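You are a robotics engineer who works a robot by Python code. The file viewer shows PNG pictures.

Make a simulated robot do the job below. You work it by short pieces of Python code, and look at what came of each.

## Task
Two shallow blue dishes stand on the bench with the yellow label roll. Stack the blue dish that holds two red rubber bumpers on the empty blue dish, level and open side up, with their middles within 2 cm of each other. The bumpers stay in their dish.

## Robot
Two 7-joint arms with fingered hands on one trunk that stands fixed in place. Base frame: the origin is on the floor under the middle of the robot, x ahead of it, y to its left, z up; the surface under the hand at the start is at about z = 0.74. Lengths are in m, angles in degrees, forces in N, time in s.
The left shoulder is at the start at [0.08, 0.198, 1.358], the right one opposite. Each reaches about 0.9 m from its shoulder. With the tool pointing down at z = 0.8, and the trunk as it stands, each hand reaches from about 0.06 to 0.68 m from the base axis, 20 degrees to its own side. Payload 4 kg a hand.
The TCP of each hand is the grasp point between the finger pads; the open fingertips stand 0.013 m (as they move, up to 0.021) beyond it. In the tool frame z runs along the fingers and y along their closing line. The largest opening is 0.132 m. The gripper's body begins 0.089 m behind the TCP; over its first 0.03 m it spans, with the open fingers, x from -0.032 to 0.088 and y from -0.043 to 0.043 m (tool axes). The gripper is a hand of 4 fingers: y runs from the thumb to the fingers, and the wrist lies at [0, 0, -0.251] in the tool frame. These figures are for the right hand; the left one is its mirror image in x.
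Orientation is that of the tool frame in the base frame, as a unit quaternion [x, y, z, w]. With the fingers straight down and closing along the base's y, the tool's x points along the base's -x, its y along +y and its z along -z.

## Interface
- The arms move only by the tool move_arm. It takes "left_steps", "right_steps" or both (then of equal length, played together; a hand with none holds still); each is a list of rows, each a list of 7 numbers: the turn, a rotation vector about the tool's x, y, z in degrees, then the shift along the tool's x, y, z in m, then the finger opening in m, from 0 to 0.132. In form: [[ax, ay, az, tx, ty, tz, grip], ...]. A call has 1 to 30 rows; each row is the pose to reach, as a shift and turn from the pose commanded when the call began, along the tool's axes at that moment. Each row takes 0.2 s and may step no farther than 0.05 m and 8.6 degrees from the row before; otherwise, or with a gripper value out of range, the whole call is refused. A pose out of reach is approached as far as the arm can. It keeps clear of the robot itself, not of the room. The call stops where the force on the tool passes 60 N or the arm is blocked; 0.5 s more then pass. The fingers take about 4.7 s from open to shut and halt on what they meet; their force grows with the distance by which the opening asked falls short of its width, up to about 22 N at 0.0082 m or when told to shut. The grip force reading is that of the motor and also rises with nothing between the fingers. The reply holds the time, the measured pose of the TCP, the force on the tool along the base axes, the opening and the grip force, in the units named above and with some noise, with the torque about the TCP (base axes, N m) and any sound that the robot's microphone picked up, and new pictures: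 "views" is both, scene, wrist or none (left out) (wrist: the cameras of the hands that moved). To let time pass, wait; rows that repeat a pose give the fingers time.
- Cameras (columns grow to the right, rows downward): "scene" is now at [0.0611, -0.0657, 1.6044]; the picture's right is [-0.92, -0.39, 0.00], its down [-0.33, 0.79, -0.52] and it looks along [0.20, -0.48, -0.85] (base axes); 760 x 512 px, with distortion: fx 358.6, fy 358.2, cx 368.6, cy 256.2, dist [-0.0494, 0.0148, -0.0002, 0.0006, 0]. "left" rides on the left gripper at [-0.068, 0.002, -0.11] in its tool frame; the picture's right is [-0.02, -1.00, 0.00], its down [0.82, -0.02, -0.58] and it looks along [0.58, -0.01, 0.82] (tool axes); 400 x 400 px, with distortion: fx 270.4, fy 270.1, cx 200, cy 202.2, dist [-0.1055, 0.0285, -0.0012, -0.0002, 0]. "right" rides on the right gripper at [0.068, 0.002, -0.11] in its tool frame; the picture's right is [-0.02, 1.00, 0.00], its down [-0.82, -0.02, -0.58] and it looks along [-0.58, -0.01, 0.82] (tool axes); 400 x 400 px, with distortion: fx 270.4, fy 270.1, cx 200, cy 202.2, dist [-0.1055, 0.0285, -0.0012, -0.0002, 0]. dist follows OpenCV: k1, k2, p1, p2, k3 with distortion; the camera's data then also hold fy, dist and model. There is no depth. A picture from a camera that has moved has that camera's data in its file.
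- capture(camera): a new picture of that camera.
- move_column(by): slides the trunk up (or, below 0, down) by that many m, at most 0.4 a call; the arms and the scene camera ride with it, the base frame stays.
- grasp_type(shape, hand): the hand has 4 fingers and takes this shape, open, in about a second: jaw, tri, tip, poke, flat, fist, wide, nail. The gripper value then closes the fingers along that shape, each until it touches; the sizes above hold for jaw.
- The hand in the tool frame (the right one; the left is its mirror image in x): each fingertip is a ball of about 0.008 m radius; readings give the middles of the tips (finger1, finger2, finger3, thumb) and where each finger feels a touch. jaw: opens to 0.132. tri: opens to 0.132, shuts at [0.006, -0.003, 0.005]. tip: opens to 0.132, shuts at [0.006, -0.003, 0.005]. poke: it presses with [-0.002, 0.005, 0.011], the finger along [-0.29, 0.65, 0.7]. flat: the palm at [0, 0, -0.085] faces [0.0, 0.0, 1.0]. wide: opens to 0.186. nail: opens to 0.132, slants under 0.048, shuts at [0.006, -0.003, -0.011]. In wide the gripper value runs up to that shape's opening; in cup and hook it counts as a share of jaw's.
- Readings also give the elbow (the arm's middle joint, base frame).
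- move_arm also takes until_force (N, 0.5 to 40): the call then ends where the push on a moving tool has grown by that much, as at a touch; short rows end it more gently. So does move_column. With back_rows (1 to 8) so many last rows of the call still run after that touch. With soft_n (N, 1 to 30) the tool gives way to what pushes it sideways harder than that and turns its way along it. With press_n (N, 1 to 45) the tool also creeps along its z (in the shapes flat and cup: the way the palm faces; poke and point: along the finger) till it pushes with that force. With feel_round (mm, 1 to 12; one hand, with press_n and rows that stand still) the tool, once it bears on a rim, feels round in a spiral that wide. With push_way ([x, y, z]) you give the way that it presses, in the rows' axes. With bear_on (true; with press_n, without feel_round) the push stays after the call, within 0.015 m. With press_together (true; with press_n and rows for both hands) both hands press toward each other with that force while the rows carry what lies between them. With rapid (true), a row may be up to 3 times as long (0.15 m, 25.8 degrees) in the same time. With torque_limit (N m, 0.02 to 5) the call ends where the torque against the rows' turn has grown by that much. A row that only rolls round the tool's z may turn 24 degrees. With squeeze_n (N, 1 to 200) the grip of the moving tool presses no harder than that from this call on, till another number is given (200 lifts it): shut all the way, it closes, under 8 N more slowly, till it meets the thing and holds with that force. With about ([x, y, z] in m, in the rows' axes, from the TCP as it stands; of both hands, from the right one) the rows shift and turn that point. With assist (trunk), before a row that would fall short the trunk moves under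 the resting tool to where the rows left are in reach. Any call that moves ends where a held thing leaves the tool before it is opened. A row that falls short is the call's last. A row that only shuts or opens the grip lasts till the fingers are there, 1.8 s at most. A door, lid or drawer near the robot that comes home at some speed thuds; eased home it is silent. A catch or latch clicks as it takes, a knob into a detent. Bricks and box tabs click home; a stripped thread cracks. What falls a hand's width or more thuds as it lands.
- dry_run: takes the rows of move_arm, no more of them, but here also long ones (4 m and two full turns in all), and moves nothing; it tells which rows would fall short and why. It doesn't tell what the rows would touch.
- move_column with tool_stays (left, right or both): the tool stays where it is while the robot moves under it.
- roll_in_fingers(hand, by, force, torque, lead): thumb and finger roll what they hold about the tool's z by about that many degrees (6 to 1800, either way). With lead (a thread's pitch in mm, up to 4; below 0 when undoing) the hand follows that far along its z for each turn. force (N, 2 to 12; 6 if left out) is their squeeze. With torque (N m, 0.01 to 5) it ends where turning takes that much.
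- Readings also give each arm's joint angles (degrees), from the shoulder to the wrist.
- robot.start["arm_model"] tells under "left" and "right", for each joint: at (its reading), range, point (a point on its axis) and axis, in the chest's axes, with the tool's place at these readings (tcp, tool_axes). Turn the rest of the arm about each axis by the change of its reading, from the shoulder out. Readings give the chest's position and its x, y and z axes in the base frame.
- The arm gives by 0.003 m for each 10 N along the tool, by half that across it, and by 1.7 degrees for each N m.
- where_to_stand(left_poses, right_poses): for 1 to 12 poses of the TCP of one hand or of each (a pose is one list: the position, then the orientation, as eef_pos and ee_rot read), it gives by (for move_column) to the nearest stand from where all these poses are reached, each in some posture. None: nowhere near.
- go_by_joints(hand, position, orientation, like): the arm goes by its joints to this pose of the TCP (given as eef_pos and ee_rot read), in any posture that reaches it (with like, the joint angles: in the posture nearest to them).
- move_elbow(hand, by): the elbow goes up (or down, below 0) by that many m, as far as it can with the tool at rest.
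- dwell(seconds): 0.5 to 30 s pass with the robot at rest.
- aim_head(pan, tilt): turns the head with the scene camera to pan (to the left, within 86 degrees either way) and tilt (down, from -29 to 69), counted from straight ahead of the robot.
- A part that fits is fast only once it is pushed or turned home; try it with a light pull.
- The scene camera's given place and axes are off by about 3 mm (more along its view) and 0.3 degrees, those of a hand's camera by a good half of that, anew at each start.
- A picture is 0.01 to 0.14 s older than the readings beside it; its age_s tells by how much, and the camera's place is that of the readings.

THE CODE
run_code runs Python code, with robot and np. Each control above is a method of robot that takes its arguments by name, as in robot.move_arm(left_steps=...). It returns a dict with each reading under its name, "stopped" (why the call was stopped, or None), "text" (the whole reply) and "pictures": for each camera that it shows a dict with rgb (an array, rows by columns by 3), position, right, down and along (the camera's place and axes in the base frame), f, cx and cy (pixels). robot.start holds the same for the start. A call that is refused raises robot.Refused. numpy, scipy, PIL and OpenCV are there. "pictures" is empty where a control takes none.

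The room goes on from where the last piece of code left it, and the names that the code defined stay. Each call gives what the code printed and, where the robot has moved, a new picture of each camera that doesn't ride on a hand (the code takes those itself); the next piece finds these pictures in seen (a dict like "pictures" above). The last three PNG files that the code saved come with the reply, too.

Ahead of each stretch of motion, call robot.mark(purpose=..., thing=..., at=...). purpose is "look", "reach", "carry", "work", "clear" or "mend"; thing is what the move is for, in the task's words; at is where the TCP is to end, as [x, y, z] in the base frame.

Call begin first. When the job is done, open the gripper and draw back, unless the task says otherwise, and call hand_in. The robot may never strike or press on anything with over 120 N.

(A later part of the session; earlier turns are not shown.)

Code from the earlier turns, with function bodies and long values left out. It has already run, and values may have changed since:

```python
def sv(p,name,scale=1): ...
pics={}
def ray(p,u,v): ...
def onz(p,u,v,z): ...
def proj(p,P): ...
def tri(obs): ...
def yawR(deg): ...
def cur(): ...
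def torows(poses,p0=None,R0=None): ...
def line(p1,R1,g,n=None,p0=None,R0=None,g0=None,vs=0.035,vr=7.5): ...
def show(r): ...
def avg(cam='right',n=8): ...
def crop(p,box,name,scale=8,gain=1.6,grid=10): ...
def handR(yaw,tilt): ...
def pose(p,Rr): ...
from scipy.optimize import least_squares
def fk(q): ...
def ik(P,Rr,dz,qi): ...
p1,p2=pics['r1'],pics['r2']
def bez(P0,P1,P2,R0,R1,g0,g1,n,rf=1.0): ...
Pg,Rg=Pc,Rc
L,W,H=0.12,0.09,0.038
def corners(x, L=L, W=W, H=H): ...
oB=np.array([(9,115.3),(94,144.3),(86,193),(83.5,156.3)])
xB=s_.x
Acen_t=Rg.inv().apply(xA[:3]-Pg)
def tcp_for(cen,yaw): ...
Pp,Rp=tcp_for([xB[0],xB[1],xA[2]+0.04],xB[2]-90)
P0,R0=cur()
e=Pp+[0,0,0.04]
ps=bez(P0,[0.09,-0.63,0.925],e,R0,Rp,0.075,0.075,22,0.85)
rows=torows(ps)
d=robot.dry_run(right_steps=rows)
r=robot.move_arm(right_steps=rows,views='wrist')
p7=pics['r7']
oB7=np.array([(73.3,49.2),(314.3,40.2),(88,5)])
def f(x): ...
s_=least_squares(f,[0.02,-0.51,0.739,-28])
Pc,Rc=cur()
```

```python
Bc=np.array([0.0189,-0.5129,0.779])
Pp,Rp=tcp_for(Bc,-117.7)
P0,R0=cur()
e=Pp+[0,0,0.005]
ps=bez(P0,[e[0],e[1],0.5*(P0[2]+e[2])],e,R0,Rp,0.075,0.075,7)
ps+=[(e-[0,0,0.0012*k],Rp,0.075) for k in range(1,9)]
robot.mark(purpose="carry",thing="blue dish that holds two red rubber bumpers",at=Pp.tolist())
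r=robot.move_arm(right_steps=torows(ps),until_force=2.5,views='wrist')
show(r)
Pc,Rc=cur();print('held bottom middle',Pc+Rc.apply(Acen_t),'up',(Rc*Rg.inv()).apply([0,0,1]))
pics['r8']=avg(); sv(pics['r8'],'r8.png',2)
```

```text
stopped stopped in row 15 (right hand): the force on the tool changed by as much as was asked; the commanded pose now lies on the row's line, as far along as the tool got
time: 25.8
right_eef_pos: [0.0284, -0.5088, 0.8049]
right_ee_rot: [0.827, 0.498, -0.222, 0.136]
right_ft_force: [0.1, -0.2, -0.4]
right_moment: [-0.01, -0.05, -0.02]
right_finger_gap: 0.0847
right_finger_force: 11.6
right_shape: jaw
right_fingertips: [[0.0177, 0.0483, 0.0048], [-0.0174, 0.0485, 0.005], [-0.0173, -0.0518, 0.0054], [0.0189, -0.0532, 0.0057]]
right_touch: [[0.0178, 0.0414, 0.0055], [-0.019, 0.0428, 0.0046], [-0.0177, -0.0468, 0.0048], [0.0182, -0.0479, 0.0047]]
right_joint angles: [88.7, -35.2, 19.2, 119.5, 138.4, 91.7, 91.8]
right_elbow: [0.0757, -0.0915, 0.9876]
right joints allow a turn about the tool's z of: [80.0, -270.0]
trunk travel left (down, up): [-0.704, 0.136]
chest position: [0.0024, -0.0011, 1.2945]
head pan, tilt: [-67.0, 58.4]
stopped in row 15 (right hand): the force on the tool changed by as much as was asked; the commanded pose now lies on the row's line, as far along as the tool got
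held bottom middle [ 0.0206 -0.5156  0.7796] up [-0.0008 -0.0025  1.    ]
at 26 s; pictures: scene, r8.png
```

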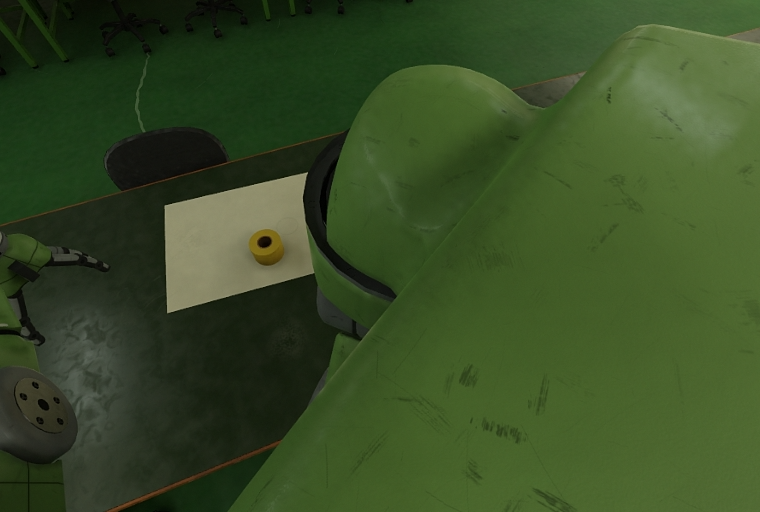

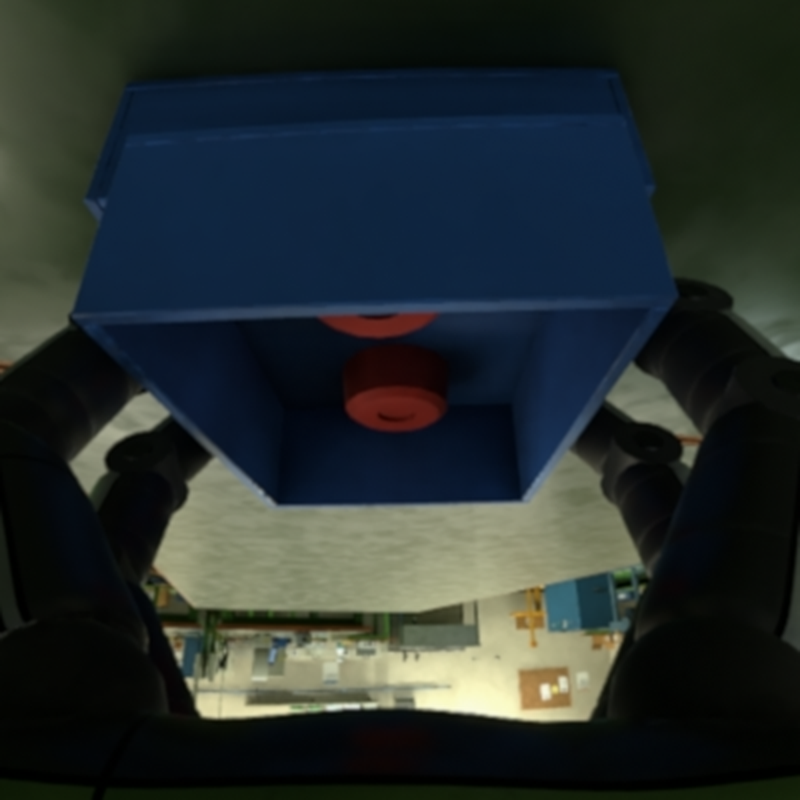

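```python
p8=pics['r8']
crop(p8,(0,0,400,180),'c1.png',4,gain=2.2,grid=20)
def f(x):
    c=corners(np.r_[x[:3],0,0,x[3]],0.12,0.089,0.04)
    return (proj(p8,c[[1,2,5,6]])-np.array([(42,100.5),(327.3,93.3),(63,41.5),(308.5,35)])).ravel()
s_=least_squares(f,[0.02,-0.51,0.739,-28]);print(s_.x,s_.fun.round(1))
P0,R0=cur();back=-np.array([np.cos(np.radians(-117.7)),np.sin(np.radians(-117.7)),0])
for b,u in [(0.05,0.10),(0.04,0.10),(0.03,0.11),(0.02,0.11)]:
  for tl in [30,20]:
    e=P0+b*back+[0,0,u]
    ps=bez(P0,P0+[0,0,0.07],e,R0,handR(-117.7,tl),0.105,0.132,8)
    print(b,u,tl,robot.dry_run(right_steps=torows(ps))['text'])
```

```text
[  0.0176  -0.513    0.7394 -28.2854] [ 0.1  0.2  0.4  0.3  0.1 -0.3 -0.7 -0.3]
0.05 0.1 30 every row is in reach
right fingertips at the last pose, as now bent (base frame): [[0.1, -0.474, 0.891], [0.085, -0.501, 0.909], [-0.003, -0.455, 0.909], [0.01, -0.427, 0.89]]
0.05 0.1 20 every row is in reach
right fingertips at the last pose, as now bent (base frame): [[0.101, -0.472, 0.894], [0.085, -0.502, 0.906], [-0.004, -0.455, 0.906], [0.011, -0.425, 0.892]]
0.04 0.1 30 every row is in reach
right fingertips at the last pose, as now bent (base frame): [[0.095, -0.482, 0.891], [0.081, -0.51, 0.909], [-0.008, -0.464, 0.909], [0.005, -0.436, 0.89]]
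0.04 0.1 20 every row is in reach
right fingertips at the last pose, as now bent (base frame): [[0.096, -0.48, 0.894], [0.08, -0.51, 0.906], [-0.008, -0.464, 0.906], [0.006, -0.434, 0.893]]
0.03 0.11 30 every row is in reach
right fingertips at the last pose, as now bent (base frame): [[0.09, -0.491, 0.901], [0.076, -0.519, 0.919], [-0.013, -0.473, 0.919], [0.001, -0.445, 0.9]]
0.03 0.11 20 every row is in reach
right fingertips at the last pose, as now bent (base frame): [[0.091, -0.489, 0.904], [0.076, -0.519, 0.916], [-0.013, -0.473, 0.916], [0.002, -0.443, 0.903]]
0.02 0.11 30 every row is in reach
right fingertips at the last pose, as now bent (base frame): [[0.086, -0.5, 0.901], [0.071, -0.528, 0.919], [-0.017, -0.481, 0.919], [-0.004, -0.454, 0.9]]
0.02 0.11 20 every row is in reach
right fingertips at the last pose, as now bent (base frame): [[0.087, -0.498, 0.904], [0.071, -0.528, 0.916], [-0.018, -0.482, 0.916], [-0.003, -0.452, 0.902]]
at 26 s; pictures: scene, c1.png
```

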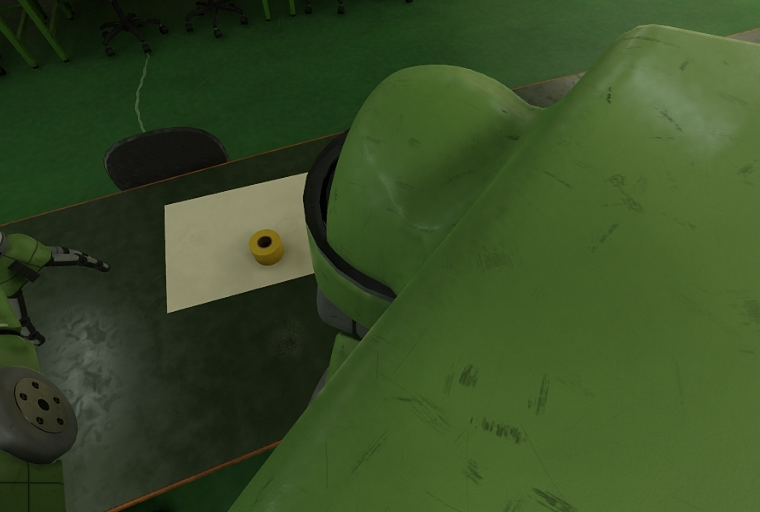

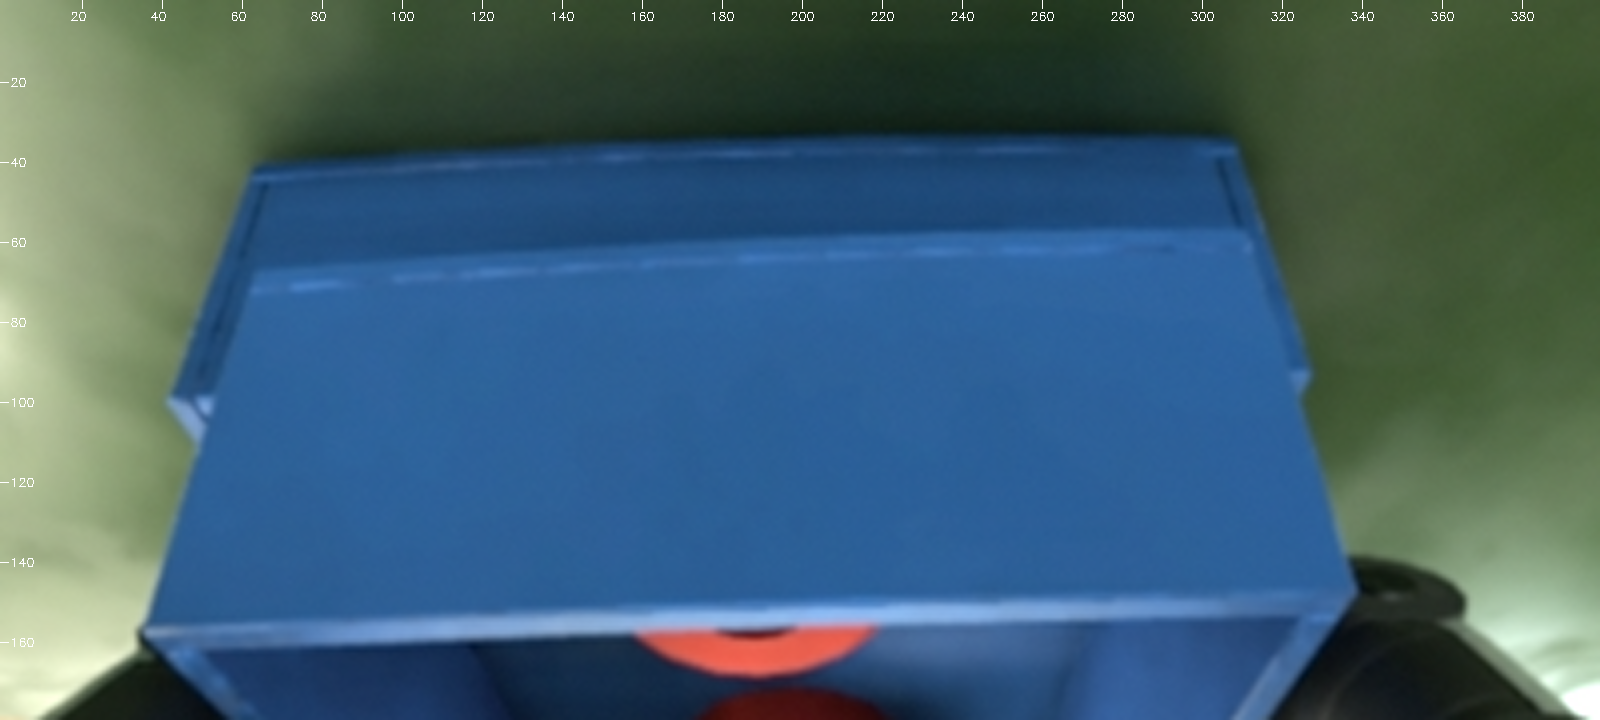

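```python
P0,R0=cur()
e=P0+0.04*back+[0,0,0.125]
ps=[(P0,R0,0.108)]+bez(P0,P0+[0,0,0.08],e,R0,handR(-117.7,20),0.112,0.132,9)
rows=torows(ps); rows[0][:6]=[0.0]*6
d=robot.dry_run(right_steps=rows);print(d['text'])
assert 'every row is in reach' in d['text']
robot.mark(purpose="clear",thing="blue dish that holds two red rubber bumpers",at=e.tolist())
r=robot.move_arm(right_steps=rows,views='wrist')
show(r)
pics['r9']=avg(); sv(pics['r9'],'r9.png',2)
crop(pics['r9'],(90,30,310,230),'c1.png',5,gain=2.0,grid=10)
```

```text
every row is in reach
right fingertips at the last pose, as now bent (base frame): [[0.096, -0.48, 0.919], [0.08, -0.51, 0.931], [-0.008, -0.464, 0.931], [0.006, -0.434, 0.918]]
stopped None
time: 29.3
right_eef_pos: [0.0467, -0.4713, 0.9291]
right_ee_rot: [0.842, 0.51, -0.149, 0.093]
right_ft_force: [0.6, 0.1, 0.9]
right_moment: [0.02, 0.01, 0.01]
right_finger_gap: 0.131
right_finger_force: 0.0
right_shape: jaw
right_fingertips: [[0.0175, 0.0744, 0.0054], [-0.0181, 0.0745, 0.0044], [-0.0181, -0.074, 0.0046], [0.019, -0.0741, 0.0048]]
right_joint angles: [88.9, -44.0, 48.3, 123.3, 115.8, 140.6, 59.6]
right_elbow: [0.08, -0.1299, 1.009]
right joints allow a turn about the tool's z of: [130.0, -240.0]
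trunk travel left (down, up): [-0.704, 0.136]
chest position: [0.0023, -0.0009, 1.2945]
head pan, tilt: [-67.0, 58.4]
at 29 s; pictures: scene, r9.png, c1.png
```

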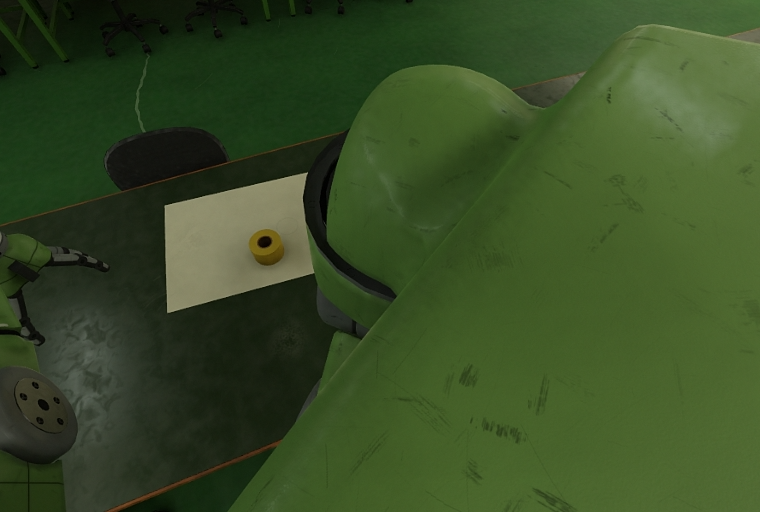

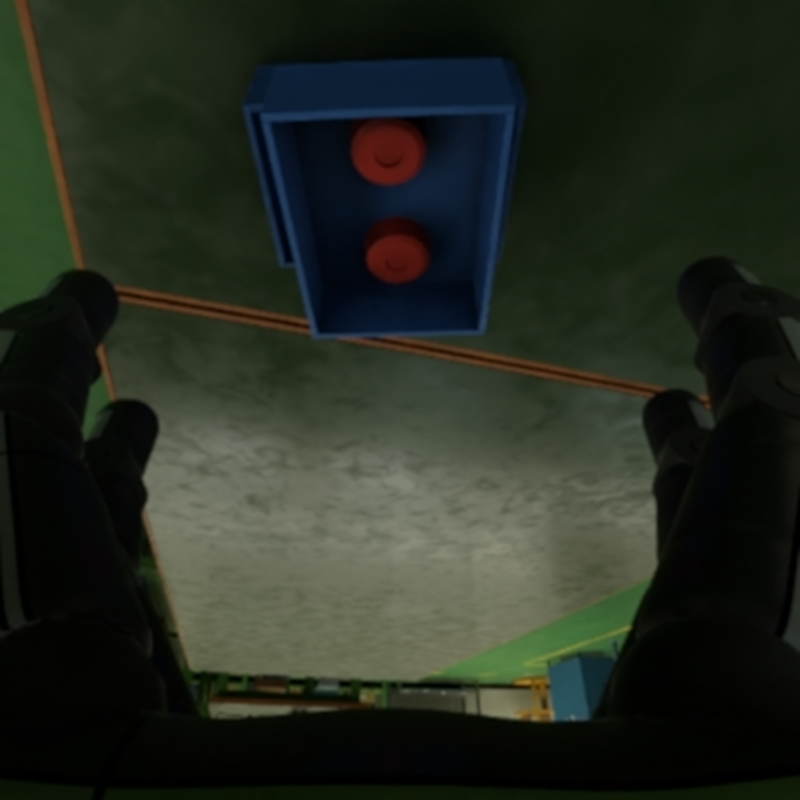

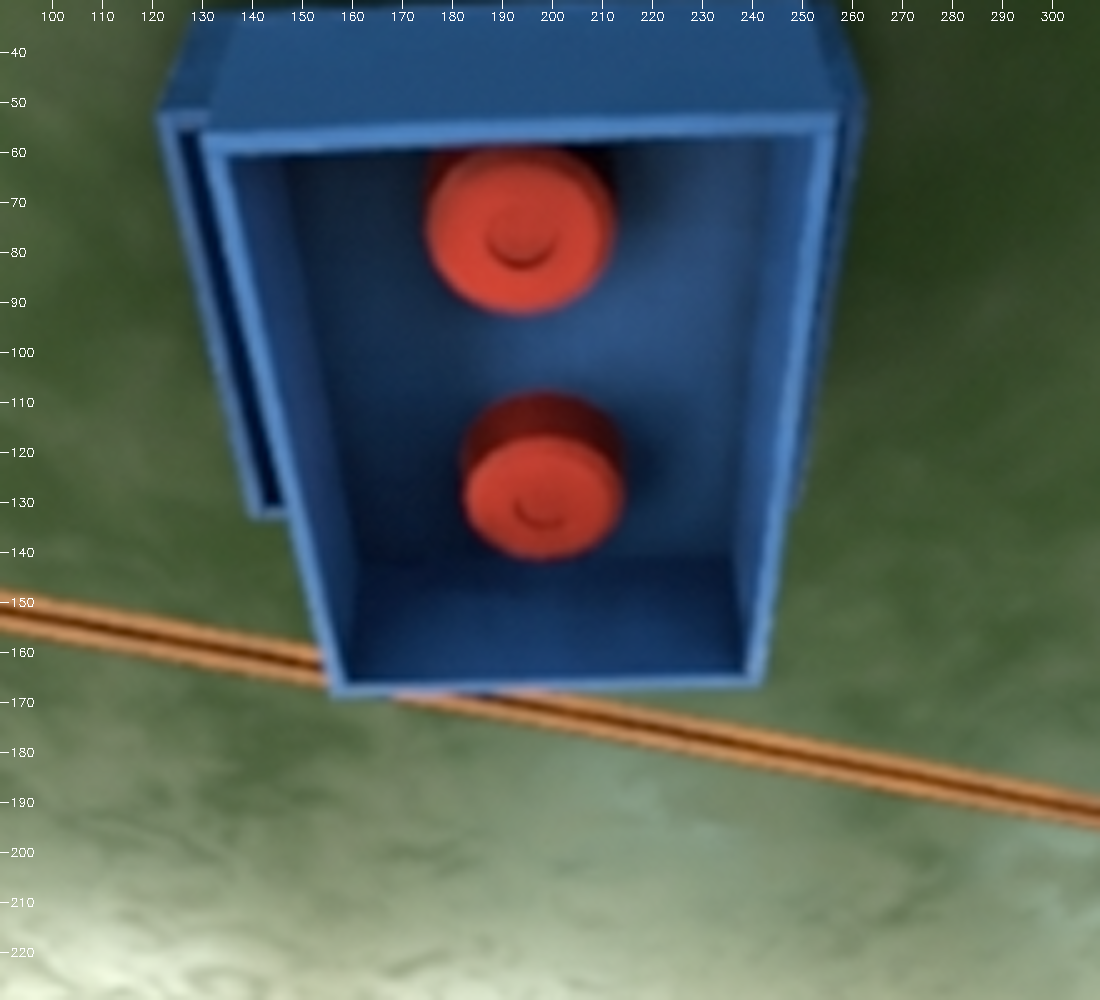

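```python
p9=pics['r9']
oa=np.array([(129.6,56.3),(257,52.2),(242.2,166.8),(155.5,169.2)])
sa=least_squares(lambda x:(proj(p9,corners(x,0.122,0.09,0.04)[:4])-oa).ravel(),[0.02,-0.515,0.779,0,0,-118]);print(sa.x,sa.fun.round(1))
ob=np.array([onz(p9,u,v,0.779) for u,v in [(121,52.3),(262.5,48),(249.5,131),(139.5,133.6)]]);print(ob,ob.mean(0),'offset',np.linalg.norm(ob.mean(0)[:2]-sa.x[:2]))
print('roll',onz(seen['scene'],264.5,242,0.79))
```

```text
[   0.02     -0.5133    0.7782    0.3084    0.582  -117.2661] [-0.2  0.1  0.3 -0.2 -0.8  0.2  0.8 -0. ]
[[-0.0143 -0.4446  0.779 ]
 [ 0.0912 -0.5     0.779 ]
 [ 0.0489 -0.5802  0.779 ]
 [-0.0578 -0.5237  0.779 ]] [ 0.017  -0.5121  0.779 ] offset 0.003215731663542296
roll [ 0.4964 -0.4242  0.79  ]
at 29 s; pictures: none, as the robot has not moved
```

Request:
hand_in()

```text
Handed in.
```

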